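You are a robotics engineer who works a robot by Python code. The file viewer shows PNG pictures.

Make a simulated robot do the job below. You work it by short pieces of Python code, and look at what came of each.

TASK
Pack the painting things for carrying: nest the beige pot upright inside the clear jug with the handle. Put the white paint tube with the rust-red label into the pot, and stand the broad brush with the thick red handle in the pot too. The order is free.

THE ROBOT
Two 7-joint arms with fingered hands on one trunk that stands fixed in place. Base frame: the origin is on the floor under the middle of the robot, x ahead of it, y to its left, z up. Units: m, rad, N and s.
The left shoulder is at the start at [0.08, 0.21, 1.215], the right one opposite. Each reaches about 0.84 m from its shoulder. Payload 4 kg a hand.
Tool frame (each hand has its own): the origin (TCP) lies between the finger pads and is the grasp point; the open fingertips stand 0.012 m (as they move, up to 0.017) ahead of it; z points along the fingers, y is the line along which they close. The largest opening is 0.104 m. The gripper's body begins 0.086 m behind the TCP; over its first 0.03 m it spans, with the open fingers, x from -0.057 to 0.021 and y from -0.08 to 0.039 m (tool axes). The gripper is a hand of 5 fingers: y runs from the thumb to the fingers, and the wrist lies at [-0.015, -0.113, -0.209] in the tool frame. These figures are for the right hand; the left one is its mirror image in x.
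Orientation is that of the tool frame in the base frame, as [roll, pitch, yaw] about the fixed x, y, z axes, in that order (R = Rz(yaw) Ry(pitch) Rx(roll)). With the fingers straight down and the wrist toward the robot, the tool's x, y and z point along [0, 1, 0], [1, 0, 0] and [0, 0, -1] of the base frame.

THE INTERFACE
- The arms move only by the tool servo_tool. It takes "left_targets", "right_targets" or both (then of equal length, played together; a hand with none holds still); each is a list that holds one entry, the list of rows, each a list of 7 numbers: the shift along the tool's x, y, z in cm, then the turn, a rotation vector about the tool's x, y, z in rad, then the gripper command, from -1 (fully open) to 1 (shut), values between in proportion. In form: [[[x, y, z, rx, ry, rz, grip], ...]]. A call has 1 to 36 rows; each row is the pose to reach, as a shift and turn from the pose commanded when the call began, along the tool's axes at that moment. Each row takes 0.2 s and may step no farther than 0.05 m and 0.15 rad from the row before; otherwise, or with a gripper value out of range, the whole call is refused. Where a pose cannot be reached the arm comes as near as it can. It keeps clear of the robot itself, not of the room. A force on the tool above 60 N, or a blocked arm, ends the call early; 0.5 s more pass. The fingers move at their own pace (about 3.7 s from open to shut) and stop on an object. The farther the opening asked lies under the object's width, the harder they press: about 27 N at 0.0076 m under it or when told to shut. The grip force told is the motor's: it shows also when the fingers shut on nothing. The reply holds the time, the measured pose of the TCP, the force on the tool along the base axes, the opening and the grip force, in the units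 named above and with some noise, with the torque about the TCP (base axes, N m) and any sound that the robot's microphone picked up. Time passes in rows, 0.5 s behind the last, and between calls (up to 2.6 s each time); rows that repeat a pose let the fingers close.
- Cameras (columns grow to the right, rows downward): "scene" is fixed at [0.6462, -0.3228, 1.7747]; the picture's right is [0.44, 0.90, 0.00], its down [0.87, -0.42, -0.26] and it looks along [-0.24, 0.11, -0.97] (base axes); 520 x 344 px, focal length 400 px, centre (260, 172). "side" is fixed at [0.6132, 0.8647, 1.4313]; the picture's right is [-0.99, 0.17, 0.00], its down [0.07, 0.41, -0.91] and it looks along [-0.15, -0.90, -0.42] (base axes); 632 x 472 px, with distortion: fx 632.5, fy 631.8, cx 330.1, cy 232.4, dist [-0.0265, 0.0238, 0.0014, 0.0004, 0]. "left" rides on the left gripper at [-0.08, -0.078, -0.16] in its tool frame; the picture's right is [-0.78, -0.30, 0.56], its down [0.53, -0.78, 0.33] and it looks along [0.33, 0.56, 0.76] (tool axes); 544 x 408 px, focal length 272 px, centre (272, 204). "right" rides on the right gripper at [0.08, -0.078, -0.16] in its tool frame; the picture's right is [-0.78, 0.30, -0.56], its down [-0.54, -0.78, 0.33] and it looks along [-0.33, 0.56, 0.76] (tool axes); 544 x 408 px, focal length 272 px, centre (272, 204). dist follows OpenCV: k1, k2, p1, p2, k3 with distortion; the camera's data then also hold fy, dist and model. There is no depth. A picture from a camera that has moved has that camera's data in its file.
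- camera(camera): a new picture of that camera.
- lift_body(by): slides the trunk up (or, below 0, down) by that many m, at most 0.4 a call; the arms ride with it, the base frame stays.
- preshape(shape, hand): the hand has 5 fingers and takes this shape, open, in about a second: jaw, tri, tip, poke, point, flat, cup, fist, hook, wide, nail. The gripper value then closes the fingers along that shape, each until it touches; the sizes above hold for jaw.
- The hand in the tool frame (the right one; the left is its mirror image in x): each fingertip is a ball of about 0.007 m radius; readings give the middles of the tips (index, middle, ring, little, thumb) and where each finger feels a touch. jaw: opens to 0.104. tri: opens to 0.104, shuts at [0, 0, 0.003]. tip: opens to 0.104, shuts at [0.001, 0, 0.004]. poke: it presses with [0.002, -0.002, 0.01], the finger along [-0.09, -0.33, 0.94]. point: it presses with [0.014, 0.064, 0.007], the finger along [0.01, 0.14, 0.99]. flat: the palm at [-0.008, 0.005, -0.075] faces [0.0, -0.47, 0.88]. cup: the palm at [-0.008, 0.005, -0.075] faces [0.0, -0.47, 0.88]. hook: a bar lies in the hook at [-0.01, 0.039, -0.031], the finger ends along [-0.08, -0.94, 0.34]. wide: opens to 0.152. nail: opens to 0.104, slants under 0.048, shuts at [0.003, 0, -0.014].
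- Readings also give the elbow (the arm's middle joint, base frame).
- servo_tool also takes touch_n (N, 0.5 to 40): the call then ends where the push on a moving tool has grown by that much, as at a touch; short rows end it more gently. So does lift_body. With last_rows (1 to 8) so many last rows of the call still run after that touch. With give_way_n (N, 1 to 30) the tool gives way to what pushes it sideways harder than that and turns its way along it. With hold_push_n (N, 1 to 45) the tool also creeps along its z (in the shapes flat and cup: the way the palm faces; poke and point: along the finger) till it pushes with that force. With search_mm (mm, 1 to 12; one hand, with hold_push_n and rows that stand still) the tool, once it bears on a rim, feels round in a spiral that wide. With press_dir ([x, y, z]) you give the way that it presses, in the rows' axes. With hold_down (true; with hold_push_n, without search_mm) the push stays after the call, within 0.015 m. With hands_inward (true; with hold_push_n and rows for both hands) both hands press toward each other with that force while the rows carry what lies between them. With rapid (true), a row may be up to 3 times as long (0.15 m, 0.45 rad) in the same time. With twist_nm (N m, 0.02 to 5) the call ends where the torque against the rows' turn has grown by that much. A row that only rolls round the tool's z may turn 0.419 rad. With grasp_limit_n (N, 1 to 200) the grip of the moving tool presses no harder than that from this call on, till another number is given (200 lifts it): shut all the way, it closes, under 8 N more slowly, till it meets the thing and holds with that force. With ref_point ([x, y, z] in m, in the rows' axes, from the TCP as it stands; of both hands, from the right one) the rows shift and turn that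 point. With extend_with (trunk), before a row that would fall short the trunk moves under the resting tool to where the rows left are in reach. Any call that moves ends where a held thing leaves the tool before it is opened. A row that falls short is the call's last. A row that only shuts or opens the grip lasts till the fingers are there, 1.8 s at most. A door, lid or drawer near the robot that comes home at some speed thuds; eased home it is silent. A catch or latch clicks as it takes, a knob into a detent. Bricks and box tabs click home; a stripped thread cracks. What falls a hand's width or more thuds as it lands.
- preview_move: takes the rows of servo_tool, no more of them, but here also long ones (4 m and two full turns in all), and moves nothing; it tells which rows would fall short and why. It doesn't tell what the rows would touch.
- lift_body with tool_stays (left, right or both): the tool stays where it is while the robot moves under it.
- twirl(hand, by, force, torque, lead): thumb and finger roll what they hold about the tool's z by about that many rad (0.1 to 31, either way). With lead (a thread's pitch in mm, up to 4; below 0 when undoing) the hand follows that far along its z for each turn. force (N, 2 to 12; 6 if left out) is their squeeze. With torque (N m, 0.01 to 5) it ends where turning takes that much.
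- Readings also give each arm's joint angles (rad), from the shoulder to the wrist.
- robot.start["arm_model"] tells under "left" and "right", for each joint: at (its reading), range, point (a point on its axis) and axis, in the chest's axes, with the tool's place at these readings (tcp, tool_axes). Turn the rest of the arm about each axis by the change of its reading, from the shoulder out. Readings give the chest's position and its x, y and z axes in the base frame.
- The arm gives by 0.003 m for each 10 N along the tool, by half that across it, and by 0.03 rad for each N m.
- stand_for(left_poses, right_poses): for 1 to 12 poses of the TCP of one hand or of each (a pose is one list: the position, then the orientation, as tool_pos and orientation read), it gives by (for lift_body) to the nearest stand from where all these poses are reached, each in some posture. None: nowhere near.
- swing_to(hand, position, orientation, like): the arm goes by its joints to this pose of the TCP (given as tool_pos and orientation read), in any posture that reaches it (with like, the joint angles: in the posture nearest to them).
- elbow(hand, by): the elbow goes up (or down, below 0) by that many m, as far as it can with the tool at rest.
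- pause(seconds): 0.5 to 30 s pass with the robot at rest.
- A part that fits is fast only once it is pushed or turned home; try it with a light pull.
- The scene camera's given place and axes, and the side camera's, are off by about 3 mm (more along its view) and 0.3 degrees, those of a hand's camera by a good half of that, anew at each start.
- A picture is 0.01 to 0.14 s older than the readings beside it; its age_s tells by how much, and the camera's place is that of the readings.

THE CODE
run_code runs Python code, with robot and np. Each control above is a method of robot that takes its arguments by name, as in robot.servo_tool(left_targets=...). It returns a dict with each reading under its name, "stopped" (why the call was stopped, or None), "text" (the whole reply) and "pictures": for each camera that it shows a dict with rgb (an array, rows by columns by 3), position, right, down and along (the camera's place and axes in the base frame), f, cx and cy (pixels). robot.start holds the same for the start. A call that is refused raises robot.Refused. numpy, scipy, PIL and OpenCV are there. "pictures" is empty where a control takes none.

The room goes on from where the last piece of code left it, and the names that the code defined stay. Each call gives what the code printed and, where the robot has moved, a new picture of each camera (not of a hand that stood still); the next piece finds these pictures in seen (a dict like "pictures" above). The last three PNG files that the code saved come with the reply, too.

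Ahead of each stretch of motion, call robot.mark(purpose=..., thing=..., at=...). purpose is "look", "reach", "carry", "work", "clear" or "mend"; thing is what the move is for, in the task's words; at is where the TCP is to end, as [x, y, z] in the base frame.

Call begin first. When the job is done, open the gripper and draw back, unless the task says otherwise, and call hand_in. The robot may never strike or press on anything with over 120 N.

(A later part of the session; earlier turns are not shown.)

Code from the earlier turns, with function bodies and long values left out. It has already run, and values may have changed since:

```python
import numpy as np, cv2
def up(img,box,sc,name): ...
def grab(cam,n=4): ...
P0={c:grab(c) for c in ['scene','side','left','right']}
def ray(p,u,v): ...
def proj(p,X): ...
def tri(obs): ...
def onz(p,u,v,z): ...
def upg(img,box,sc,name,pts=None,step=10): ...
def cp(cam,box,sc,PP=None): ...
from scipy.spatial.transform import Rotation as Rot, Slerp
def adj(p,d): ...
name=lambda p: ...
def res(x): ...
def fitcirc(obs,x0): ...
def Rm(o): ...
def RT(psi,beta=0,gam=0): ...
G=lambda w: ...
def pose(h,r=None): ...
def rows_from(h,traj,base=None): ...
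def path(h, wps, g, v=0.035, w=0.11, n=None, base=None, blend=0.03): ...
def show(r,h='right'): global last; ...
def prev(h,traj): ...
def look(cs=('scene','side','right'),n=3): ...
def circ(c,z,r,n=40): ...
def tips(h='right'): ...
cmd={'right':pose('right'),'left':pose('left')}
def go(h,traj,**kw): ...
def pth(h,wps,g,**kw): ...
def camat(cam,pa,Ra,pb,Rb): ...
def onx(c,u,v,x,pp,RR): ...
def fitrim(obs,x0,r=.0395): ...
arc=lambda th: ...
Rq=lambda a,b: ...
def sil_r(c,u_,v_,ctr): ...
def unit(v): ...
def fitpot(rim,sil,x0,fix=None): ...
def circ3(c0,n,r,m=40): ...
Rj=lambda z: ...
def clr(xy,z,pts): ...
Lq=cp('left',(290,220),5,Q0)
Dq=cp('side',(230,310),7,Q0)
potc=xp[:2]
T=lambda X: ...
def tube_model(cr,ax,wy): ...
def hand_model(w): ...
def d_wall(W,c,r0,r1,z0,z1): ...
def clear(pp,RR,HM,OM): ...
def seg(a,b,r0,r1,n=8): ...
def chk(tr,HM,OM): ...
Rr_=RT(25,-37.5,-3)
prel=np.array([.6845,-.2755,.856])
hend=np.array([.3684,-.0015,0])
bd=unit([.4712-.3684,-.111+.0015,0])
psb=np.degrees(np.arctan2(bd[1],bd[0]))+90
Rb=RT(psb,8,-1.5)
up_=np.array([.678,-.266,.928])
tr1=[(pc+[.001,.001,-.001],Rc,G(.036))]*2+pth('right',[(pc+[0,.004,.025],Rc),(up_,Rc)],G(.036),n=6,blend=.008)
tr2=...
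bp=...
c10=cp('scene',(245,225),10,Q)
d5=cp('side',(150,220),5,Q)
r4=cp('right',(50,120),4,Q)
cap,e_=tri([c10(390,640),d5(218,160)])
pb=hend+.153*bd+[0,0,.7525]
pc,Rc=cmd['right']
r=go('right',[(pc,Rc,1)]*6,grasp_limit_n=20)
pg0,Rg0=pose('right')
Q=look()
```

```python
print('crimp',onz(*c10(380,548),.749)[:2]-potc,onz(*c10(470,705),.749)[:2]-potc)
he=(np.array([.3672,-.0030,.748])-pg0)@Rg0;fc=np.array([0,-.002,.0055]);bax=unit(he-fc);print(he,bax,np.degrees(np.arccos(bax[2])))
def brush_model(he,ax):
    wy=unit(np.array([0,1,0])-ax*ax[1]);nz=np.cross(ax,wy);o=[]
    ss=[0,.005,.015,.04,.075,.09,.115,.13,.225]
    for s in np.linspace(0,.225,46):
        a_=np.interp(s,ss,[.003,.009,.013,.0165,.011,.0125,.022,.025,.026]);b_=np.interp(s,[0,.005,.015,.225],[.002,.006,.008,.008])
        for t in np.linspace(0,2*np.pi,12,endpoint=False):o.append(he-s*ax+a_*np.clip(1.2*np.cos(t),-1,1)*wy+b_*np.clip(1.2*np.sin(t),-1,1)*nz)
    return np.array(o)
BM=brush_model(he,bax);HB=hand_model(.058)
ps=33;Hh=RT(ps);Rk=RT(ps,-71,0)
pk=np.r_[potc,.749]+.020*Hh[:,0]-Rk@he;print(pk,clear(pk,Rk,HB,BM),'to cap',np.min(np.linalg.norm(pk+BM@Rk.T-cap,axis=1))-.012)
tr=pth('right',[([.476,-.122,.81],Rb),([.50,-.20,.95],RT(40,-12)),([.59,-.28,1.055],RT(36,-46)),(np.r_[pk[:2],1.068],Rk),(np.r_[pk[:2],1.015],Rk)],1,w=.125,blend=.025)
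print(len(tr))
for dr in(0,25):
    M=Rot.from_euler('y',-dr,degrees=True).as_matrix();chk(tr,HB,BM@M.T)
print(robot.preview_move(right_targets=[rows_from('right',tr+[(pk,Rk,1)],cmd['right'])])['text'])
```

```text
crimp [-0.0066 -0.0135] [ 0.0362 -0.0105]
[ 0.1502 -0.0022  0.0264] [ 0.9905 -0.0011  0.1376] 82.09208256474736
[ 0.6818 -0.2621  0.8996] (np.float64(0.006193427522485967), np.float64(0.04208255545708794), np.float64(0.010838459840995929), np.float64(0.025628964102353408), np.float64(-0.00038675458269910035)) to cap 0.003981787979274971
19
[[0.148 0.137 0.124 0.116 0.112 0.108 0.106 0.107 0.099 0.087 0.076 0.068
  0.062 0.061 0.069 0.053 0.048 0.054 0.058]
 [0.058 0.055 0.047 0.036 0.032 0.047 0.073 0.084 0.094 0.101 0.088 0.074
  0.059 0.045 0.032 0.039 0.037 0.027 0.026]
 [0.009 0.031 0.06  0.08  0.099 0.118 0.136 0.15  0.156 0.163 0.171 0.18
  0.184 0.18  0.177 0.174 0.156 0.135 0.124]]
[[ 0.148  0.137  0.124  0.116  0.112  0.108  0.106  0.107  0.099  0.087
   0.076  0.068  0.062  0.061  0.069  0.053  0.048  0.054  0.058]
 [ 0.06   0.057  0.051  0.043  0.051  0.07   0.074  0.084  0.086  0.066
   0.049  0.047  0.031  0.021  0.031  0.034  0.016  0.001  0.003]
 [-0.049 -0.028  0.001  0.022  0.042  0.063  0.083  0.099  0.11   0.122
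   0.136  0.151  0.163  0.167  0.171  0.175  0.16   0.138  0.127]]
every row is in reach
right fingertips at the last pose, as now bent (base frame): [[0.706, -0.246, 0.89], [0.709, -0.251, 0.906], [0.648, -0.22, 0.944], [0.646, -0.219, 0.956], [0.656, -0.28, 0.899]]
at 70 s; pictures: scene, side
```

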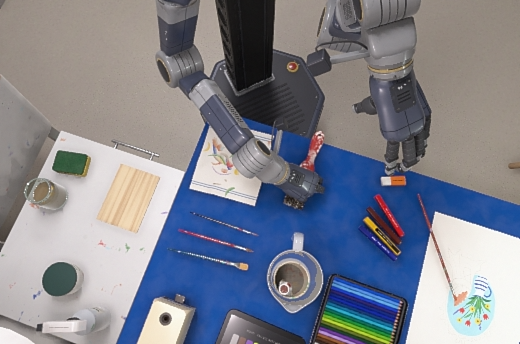

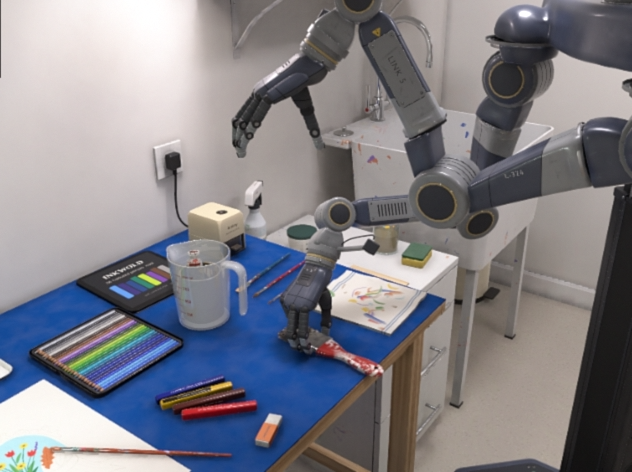

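```python
robot.mark(purpose='carry',thing='broad brush with the thick red handle',at=[float(v) for v in pk])
tr=pth('right',[([.476,-.122,.81],Rb),([.50,-.20,.95],RT(40,-12)),([.59,-.28,1.055],RT(36,-46)),(np.r_[pk[:2],1.068],Rk),(np.r_[pk[:2],1.03],Rk)],1,w=.125,blend=.025,n=20)
r=go('right',tr)
Q=look()
p,R=pose('right')
holet=(np.array([.3808,-.0132,.7535])-pg0)@Rg0
pts=np.r_[p+np.array([he,holet])@R.T,tips(),circ(potc,.839,.039)]
upg(Q['side']['rgb'],(130,120,280,335),5,'a.png',proj(Q['side'],pts))
upg(Q['right']['rgb'],(0,70,340,350),4,'c.png',proj(Q['right'],pts))
upg(Q['scene']['rgb'],(245,225,350,330),9,'b.png',proj(Q['scene'],pts))
```

```text
time_s: 74.2
right_tool_pos: [0.6818, -0.2605, 1.0298]
right_orientation: [-3.135, 1.239, 2.152]
right_wrist_force: [0.3, -0.4, -0.5]
right_ft_torque: [-0.02, 0.03, -0.01]
right_width: 0.0414
right_gripper_force: 20.2
right_shape: tri
right_fingertips: [[0.0089, 0.0286, 0.0035], [-0.0095, 0.0273, 0.0041], [-0.0249, -0.004, -0.0658], [-0.0371, -0.0057, -0.0712], [0.0005, -0.0315, 0.003]]
right_touch: [[0.0087, 0.0243, 0.0037], [-0.0093, 0.0228, 0.0037], -, -, [-0.0005, -0.0273, 0.0031]]
right_joint angles: [0.567, 0.902, -1.159, 1.489, -0.286, -1.121, -0.243]
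right_elbow: [0.2634, -0.3491, 1.0237]
right joints allow a turn about the tool's z of: [2.269, -2.094]
chest position: [0.0041, -0.0016, 1.2146]
stopped: None
at 74 s; pictures: scene, right, side, a.png, c.png, b.png
```

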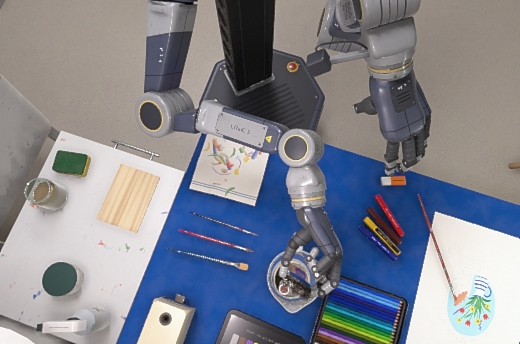

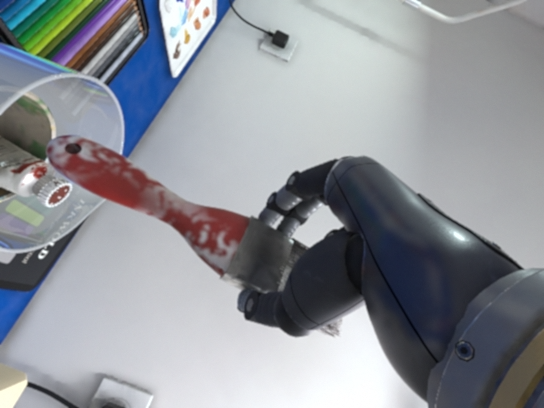

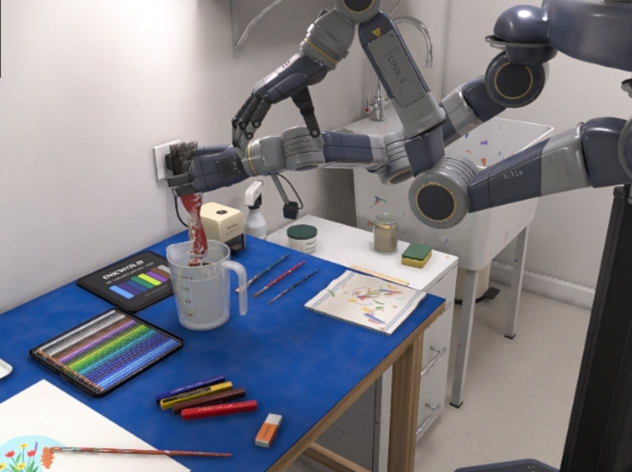

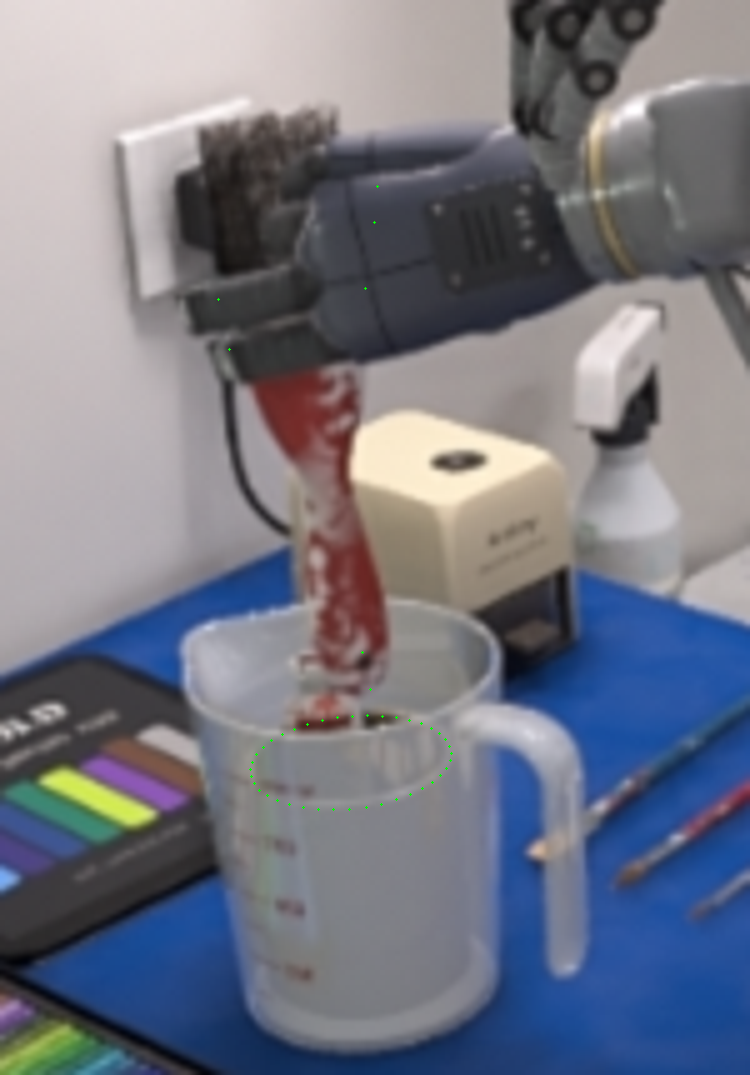

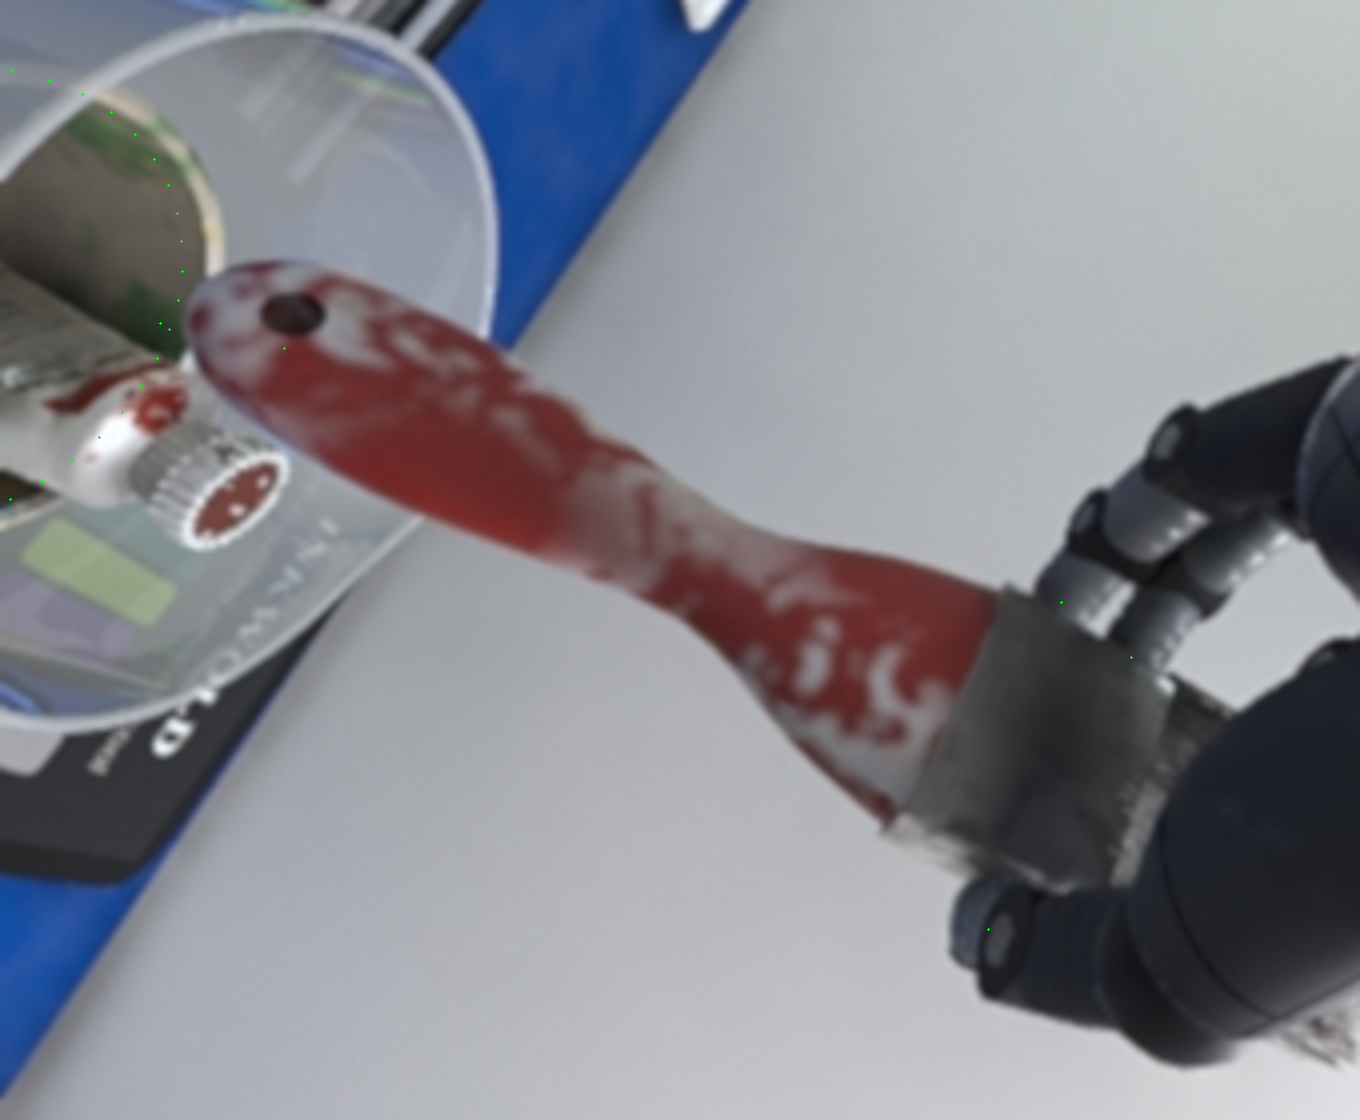

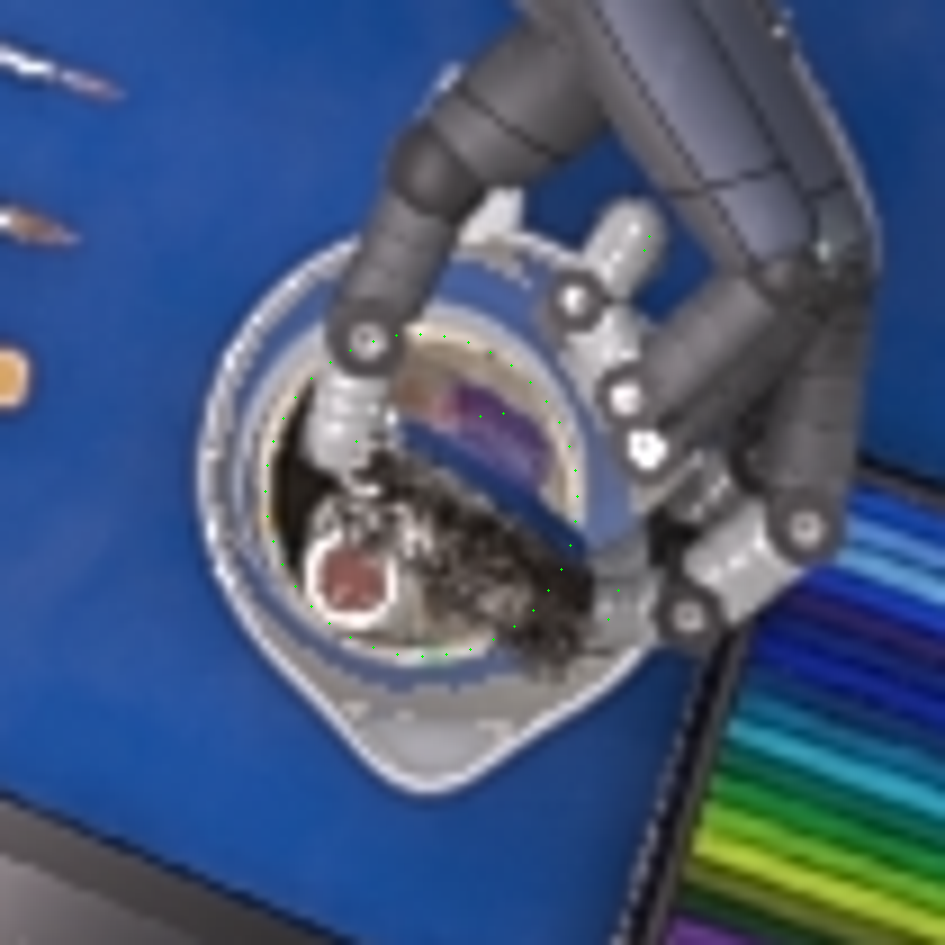

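```python
cmd['right']=pose('right')
pk2=pk-.006*Hh[:,1]-.001*Hh[:,0];print(pk2,clear(pk2-[0,0,.002],Rk,HB,BM))
r=go('right',pth('right',[(pk2+[0,0,.10],Rk),(pk2+[0,0,.016],Rk)],1,n=8,blend=.01))
if not r['stopped']:
    r=go('right',pth('right',[(pk2-[0,0,.005],Rk)],1,n=4),touch_n=2.5)
Q=look()
upg(Q['side']['rgb'],(140,190,280,340),6,'a.png')
upg(Q['right']['rgb'],(0,70,340,380),3,'c.png')
upg(Q['scene']['rgb'],(245,225,350,330),9,'b.png')
```

```text
[ 0.6773 -0.2662  0.8996] (np.float64(0.00795354596366213), np.float64(0.04047333828618403), np.float64(0.008823680484702051), np.float64(0.019837580404514294), np.float64(-0.002386754582699102))
time_s: 76.2
right_tool_pos: [0.6775, -0.2666, 0.9146]
right_orientation: [3.134, 1.242, 2.136]
right_wrist_force: [-0.4, 0.6, -0.5]
right_ft_torque: [-0.01, -0.05, -0.02]
right_width: 0.0414
right_gripper_force: 20.0
right_shape: tri
right_fingertips: [[0.0089, 0.0286, 0.0035], [-0.008, 0.0283, 0.0041], [-0.0249, -0.004, -0.0658], [-0.0371, -0.0057, -0.0712], [0.0002, -0.0321, 0.0031]]
right_touch: [[0.0089, 0.0245, 0.0048], [-0.0087, 0.0248, 0.0035], -, -, [-0.0003, -0.0274, 0.0031]]
right_joint angles: [0.604, 0.707, -1.257, 1.304, -0.581, -0.906, 0.007]
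right_elbow: [0.2254, -0.333, 0.9836]
right joints allow a turn about the tool's z of: [1.745, -2.094]
chest position: [0.004, -0.0015, 1.2149]
stopped: None
time_s: 77.8
right_tool_pos: [0.6774, -0.2659, 0.8953]
right_orientation: [3.134, 1.242, 2.138]
right_wrist_force: [0.1, -0.1, 1.0]
right_ft_torque: [0.0, -0.02, 0.02]
right_width: 0.041
right_gripper_force: 20.4
right_shape: tri
right_fingertips: [[0.0089, 0.0286, 0.0035], [-0.008, 0.0283, 0.0041], [-0.0249, -0.004, -0.0658], [-0.0371, -0.0057, -0.0712], [0.0002, -0.0321, 0.0031]]
right_touch: [[0.0091, 0.0245, 0.0039], [-0.0077, 0.0247, 0.003], -, -, [-0.0004, -0.0275, 0.0035]]
right_joint angles: [0.593, 0.684, -1.26, 1.257, -0.635, -0.876, 0.061]
right_elbow: [0.2217, -0.331, 0.9795]
right joints allow a turn about the tool's z of: [1.571, -2.094]
chest position: [0.0039, -0.0015, 1.2149]
stopped: None
at 78 s; pictures: scene, right, side, a.png, c.png, b.png
```

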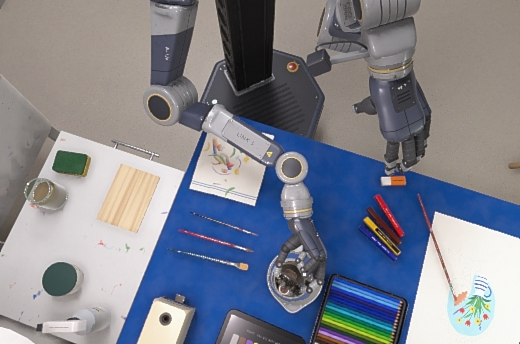

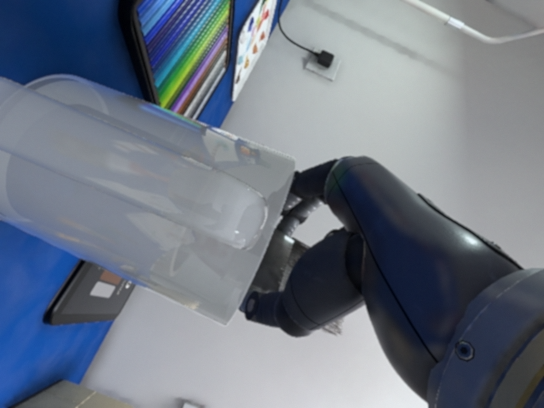

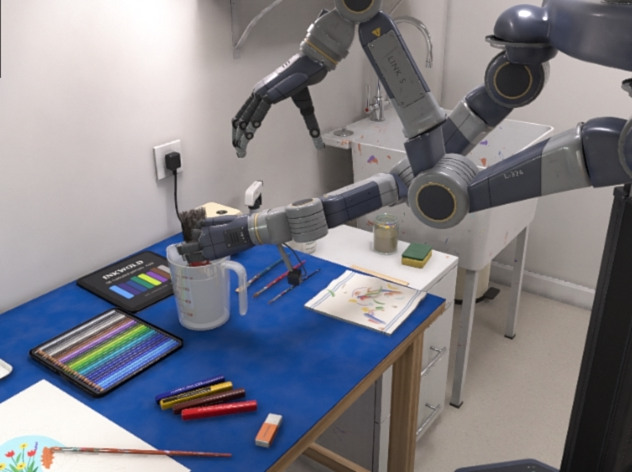

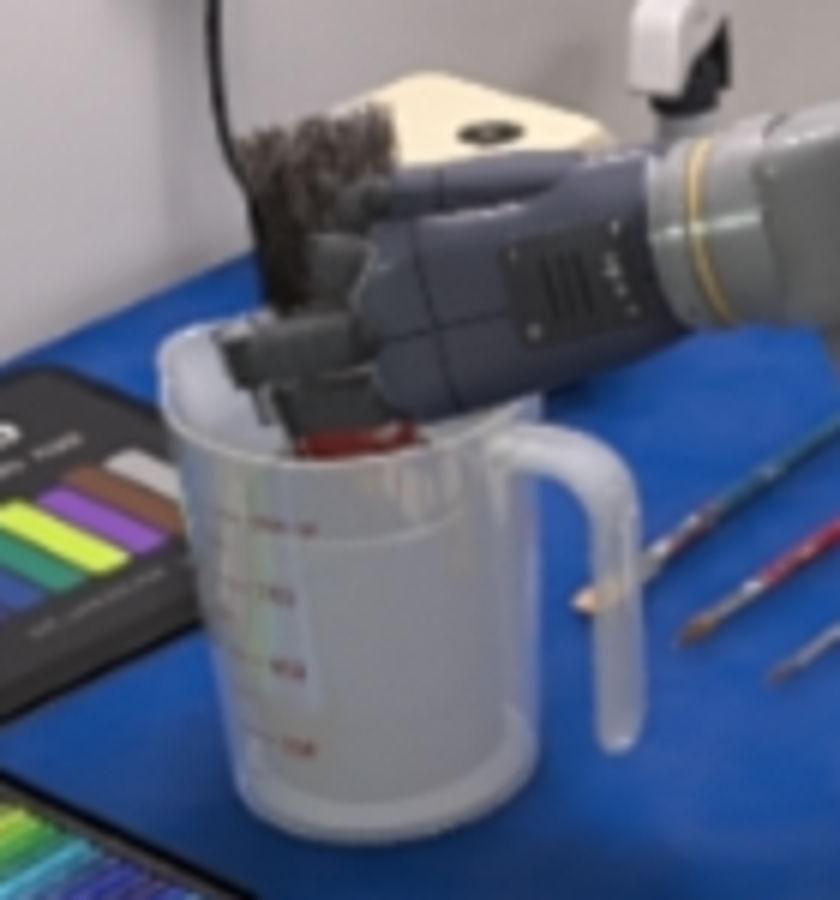

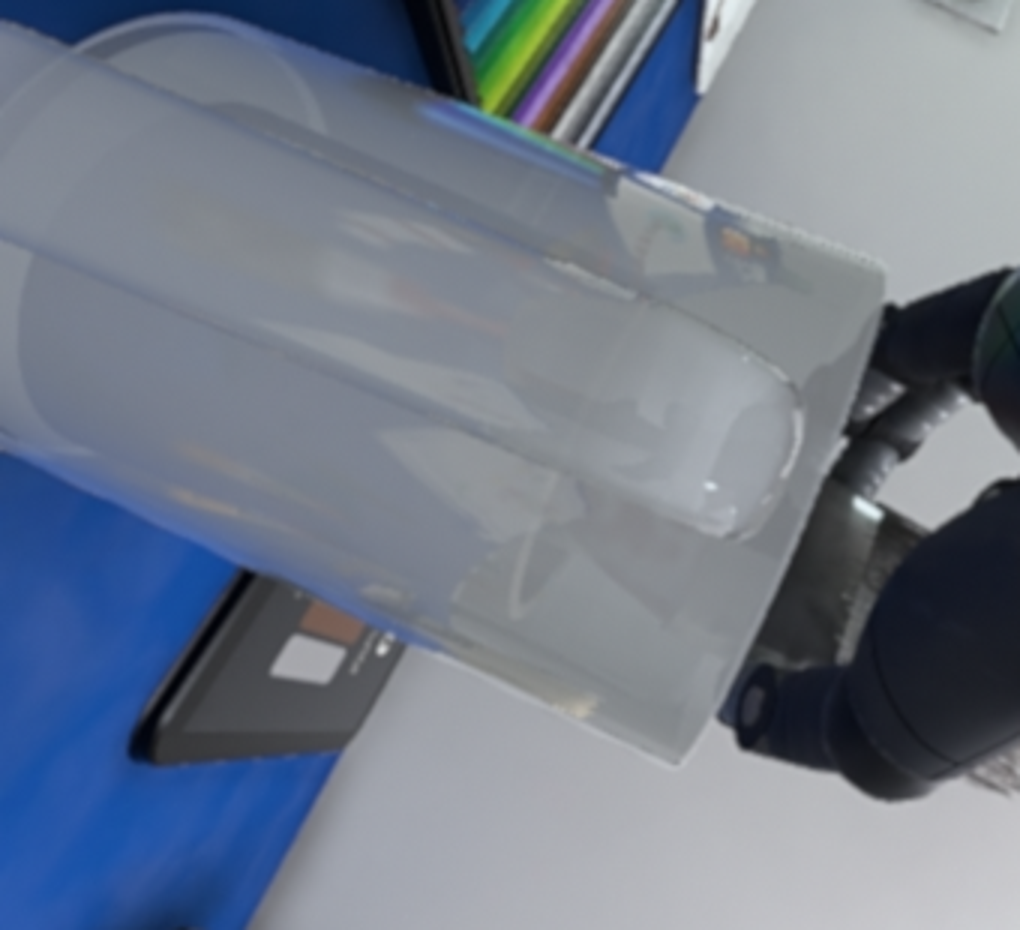

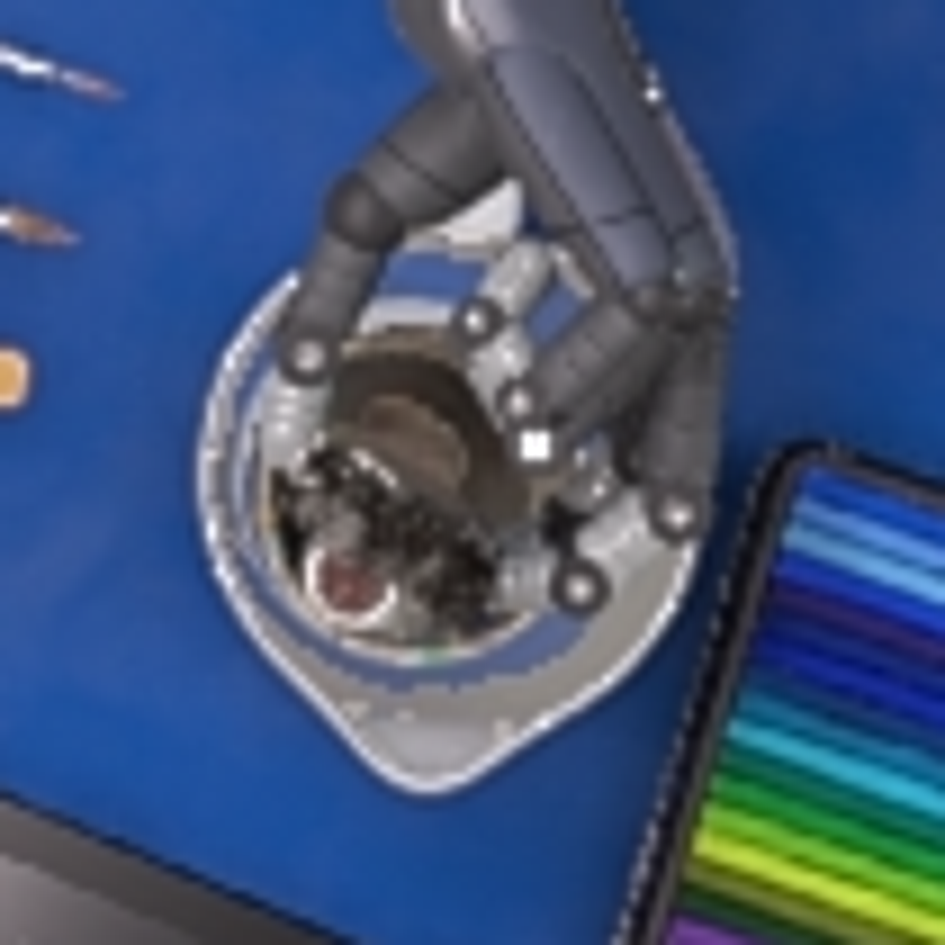

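```python
pc,Rc=cmd['right'];xh=Hh[:,0]
end=np.array([.55,-.27,1.0]);Re=RT(20,-50)
tr=[(pc+[0,0,.001],Rc,G(.058))]*2+pth('right',[(pc+.012*xh+[0,0,.022],Rc),(pc+.05*xh+[-.01,0,.05],Rc),(end,Re)],lambda i,n:G(.06) if i<2 else -1,n=11,blend=.012)
chk(tr,hand_model(.07),np.zeros((1,3)))
robot.mark(purpose='clear',thing='broad brush with the thick red handle',at=[float(v) for v in end])
r=go('right',tr)
Q=look(('scene','side','right','left'))
upg(Q['side']['rgb'],(140,190,280,340),6,'a.png')
upg(Q['left']['rgb'],(380,30,544,230),5,'c.png')
upg(Q['scene']['rgb'],(245,225,350,330),9,'b.png')
```

```text
[[0.141 0.141 0.134 0.12  0.101 0.084 0.071 0.062 0.058 0.058 0.064 0.071
  0.073]
 [0.004 0.004 0.008 0.018 0.029 0.039 0.05  0.06  0.068 0.078 0.088 0.096
  0.101]
 [0.102 0.102 0.108 0.121 0.136 0.149 0.167 0.188 0.21  0.223 0.233 0.239
  0.242]]
time_s: 81.4
right_tool_pos: [0.5505, -0.2691, 0.9992]
right_orientation: [3.136, 0.872, 1.916]
right_wrist_force: [0.8, -0.2, 0.2]
right_ft_torque: [0.03, 0.0, 0.02]
right_width: 0.0971
right_gripper_force: 0.0
right_shape: tri
right_fingertips: [[0.0094, 0.0568, 0.004], [-0.0075, 0.059, 0.0041], [-0.0243, -0.0062, -0.0565], [-0.0361, -0.0081, -0.0624], [0.0001, -0.0597, 0.0008]]
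right_joint angles: [0.672, 0.668, -1.068, 1.89, -0.208, -1.539, -0.215]
right_elbow: [0.2079, -0.3346, 0.9718]
right joints allow a turn about the tool's z of: [2.793, -2.618]
chest position: [0.0037, -0.0016, 1.2147]
stopped: None
at 88 s; pictures: scene, right, side, a.png, c.png, b.png
```

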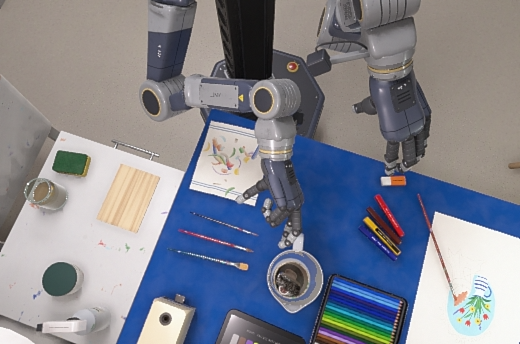

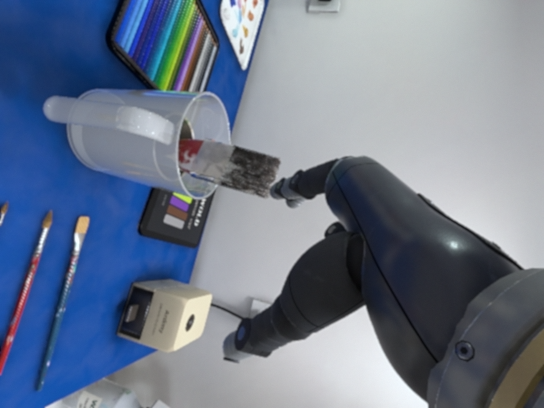

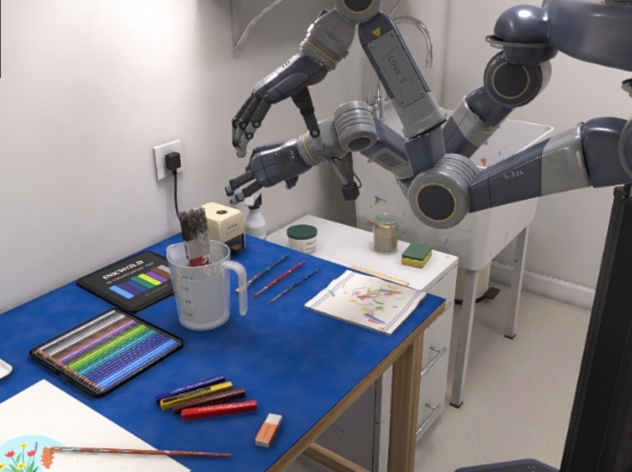

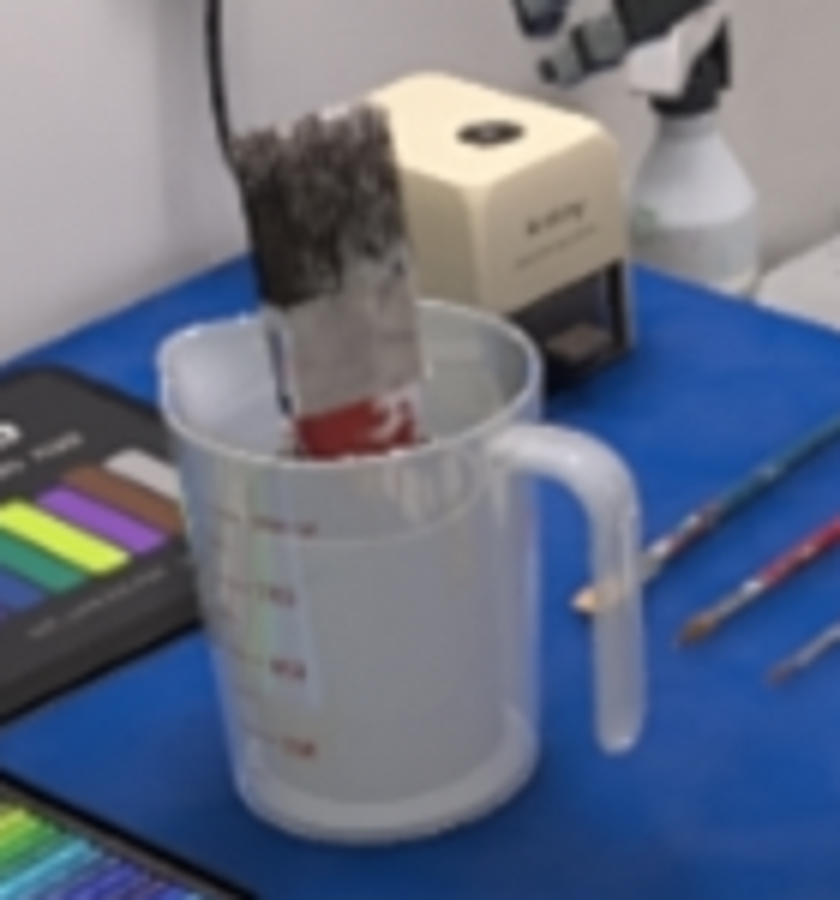

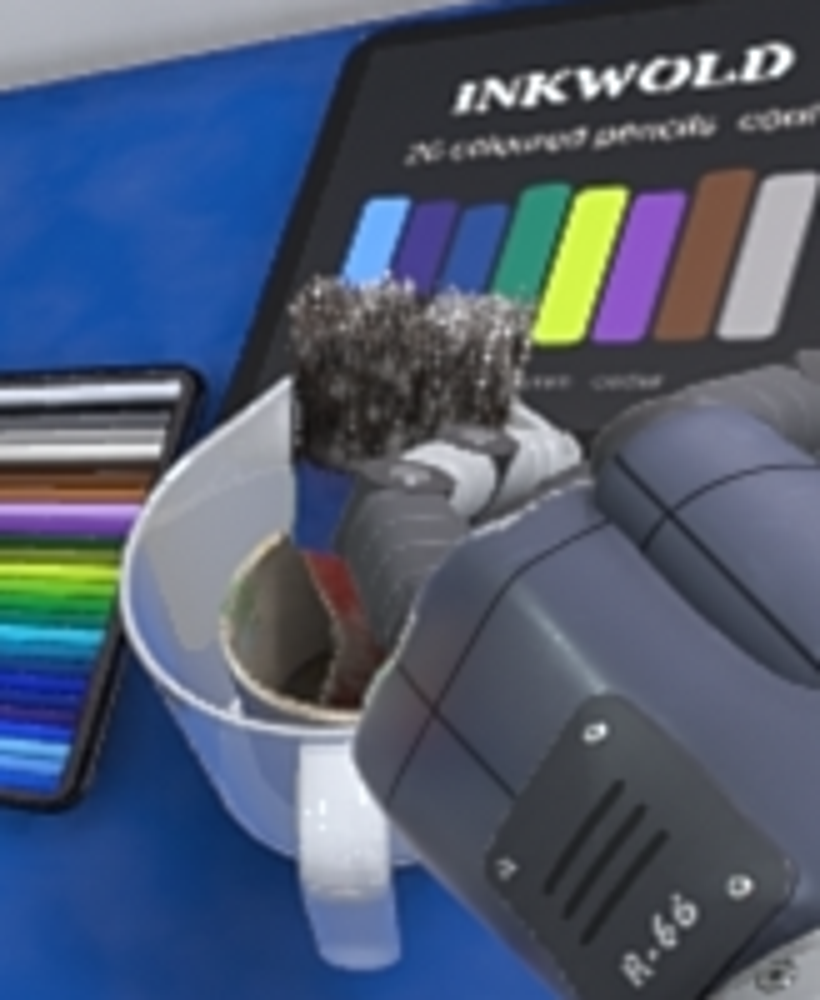

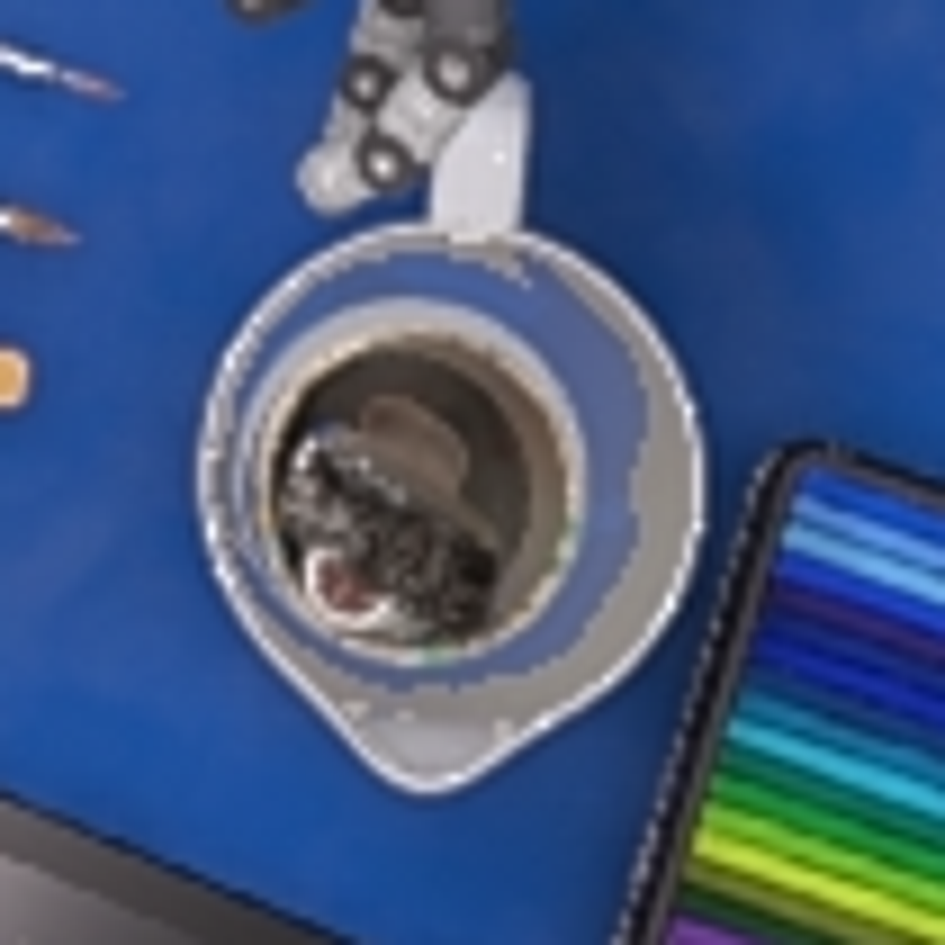

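```python
Qf=look(('scene','side'))
for c_,n_ in(('scene','a.png'),('side','b.png')):
    m=((Qf[c_]['rgb'].astype(float)+P0[c_]['rgb'])/2).astype(np.uint8)
    upg(m,(0,0,m.shape[1],m.shape[0]),2,n_)
upg(Qf['scene']['rgb'],(245,225,350,330),8,'c.png')
```

```text
at 92 s; pictures: a.png, b.png, c.png
```

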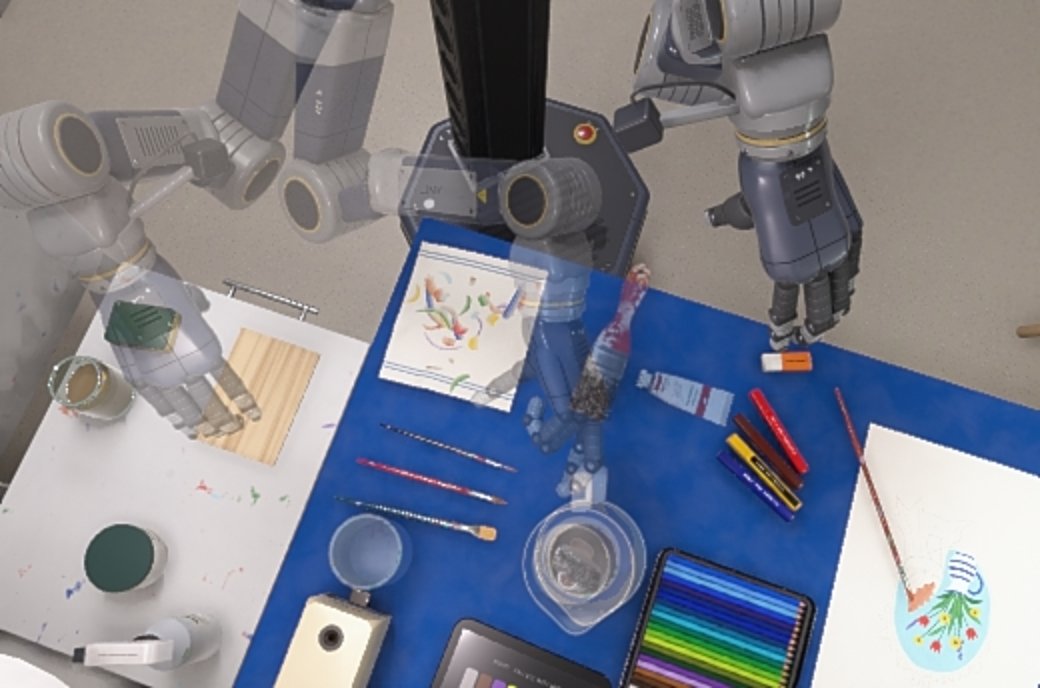

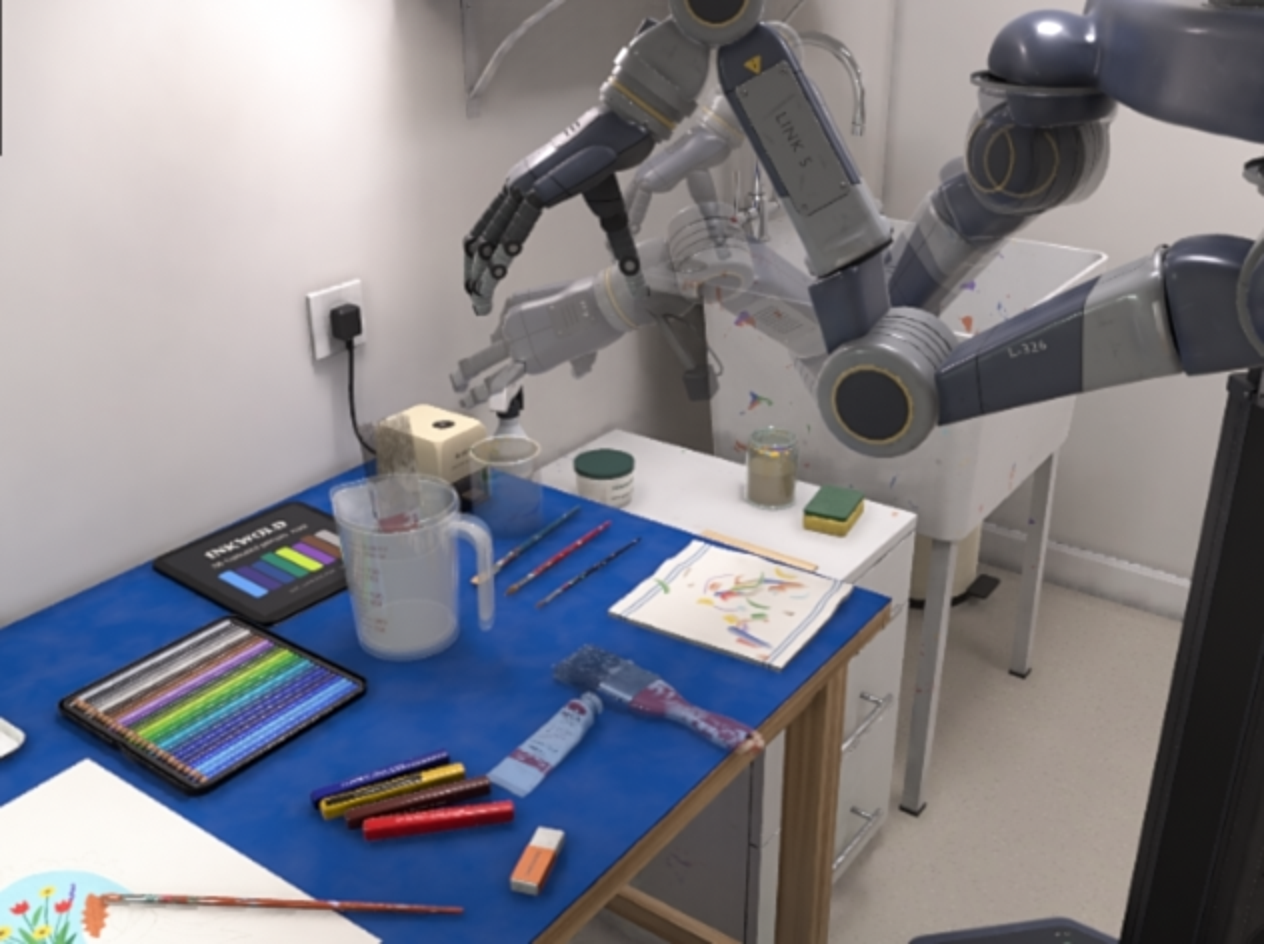

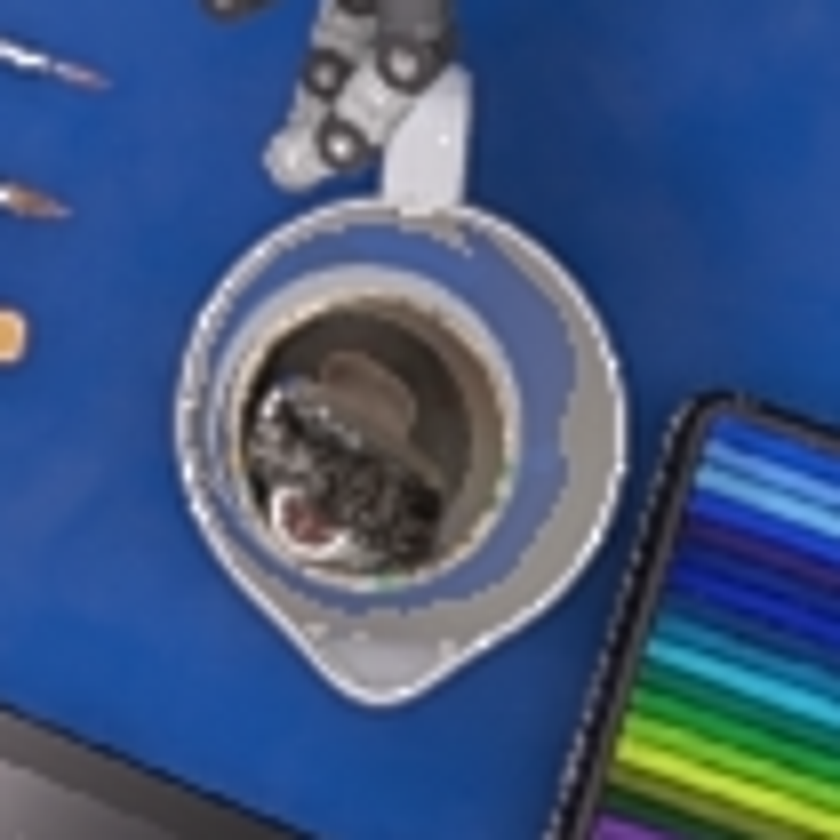

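Request:
hand_in()

```text
Handed in.
```

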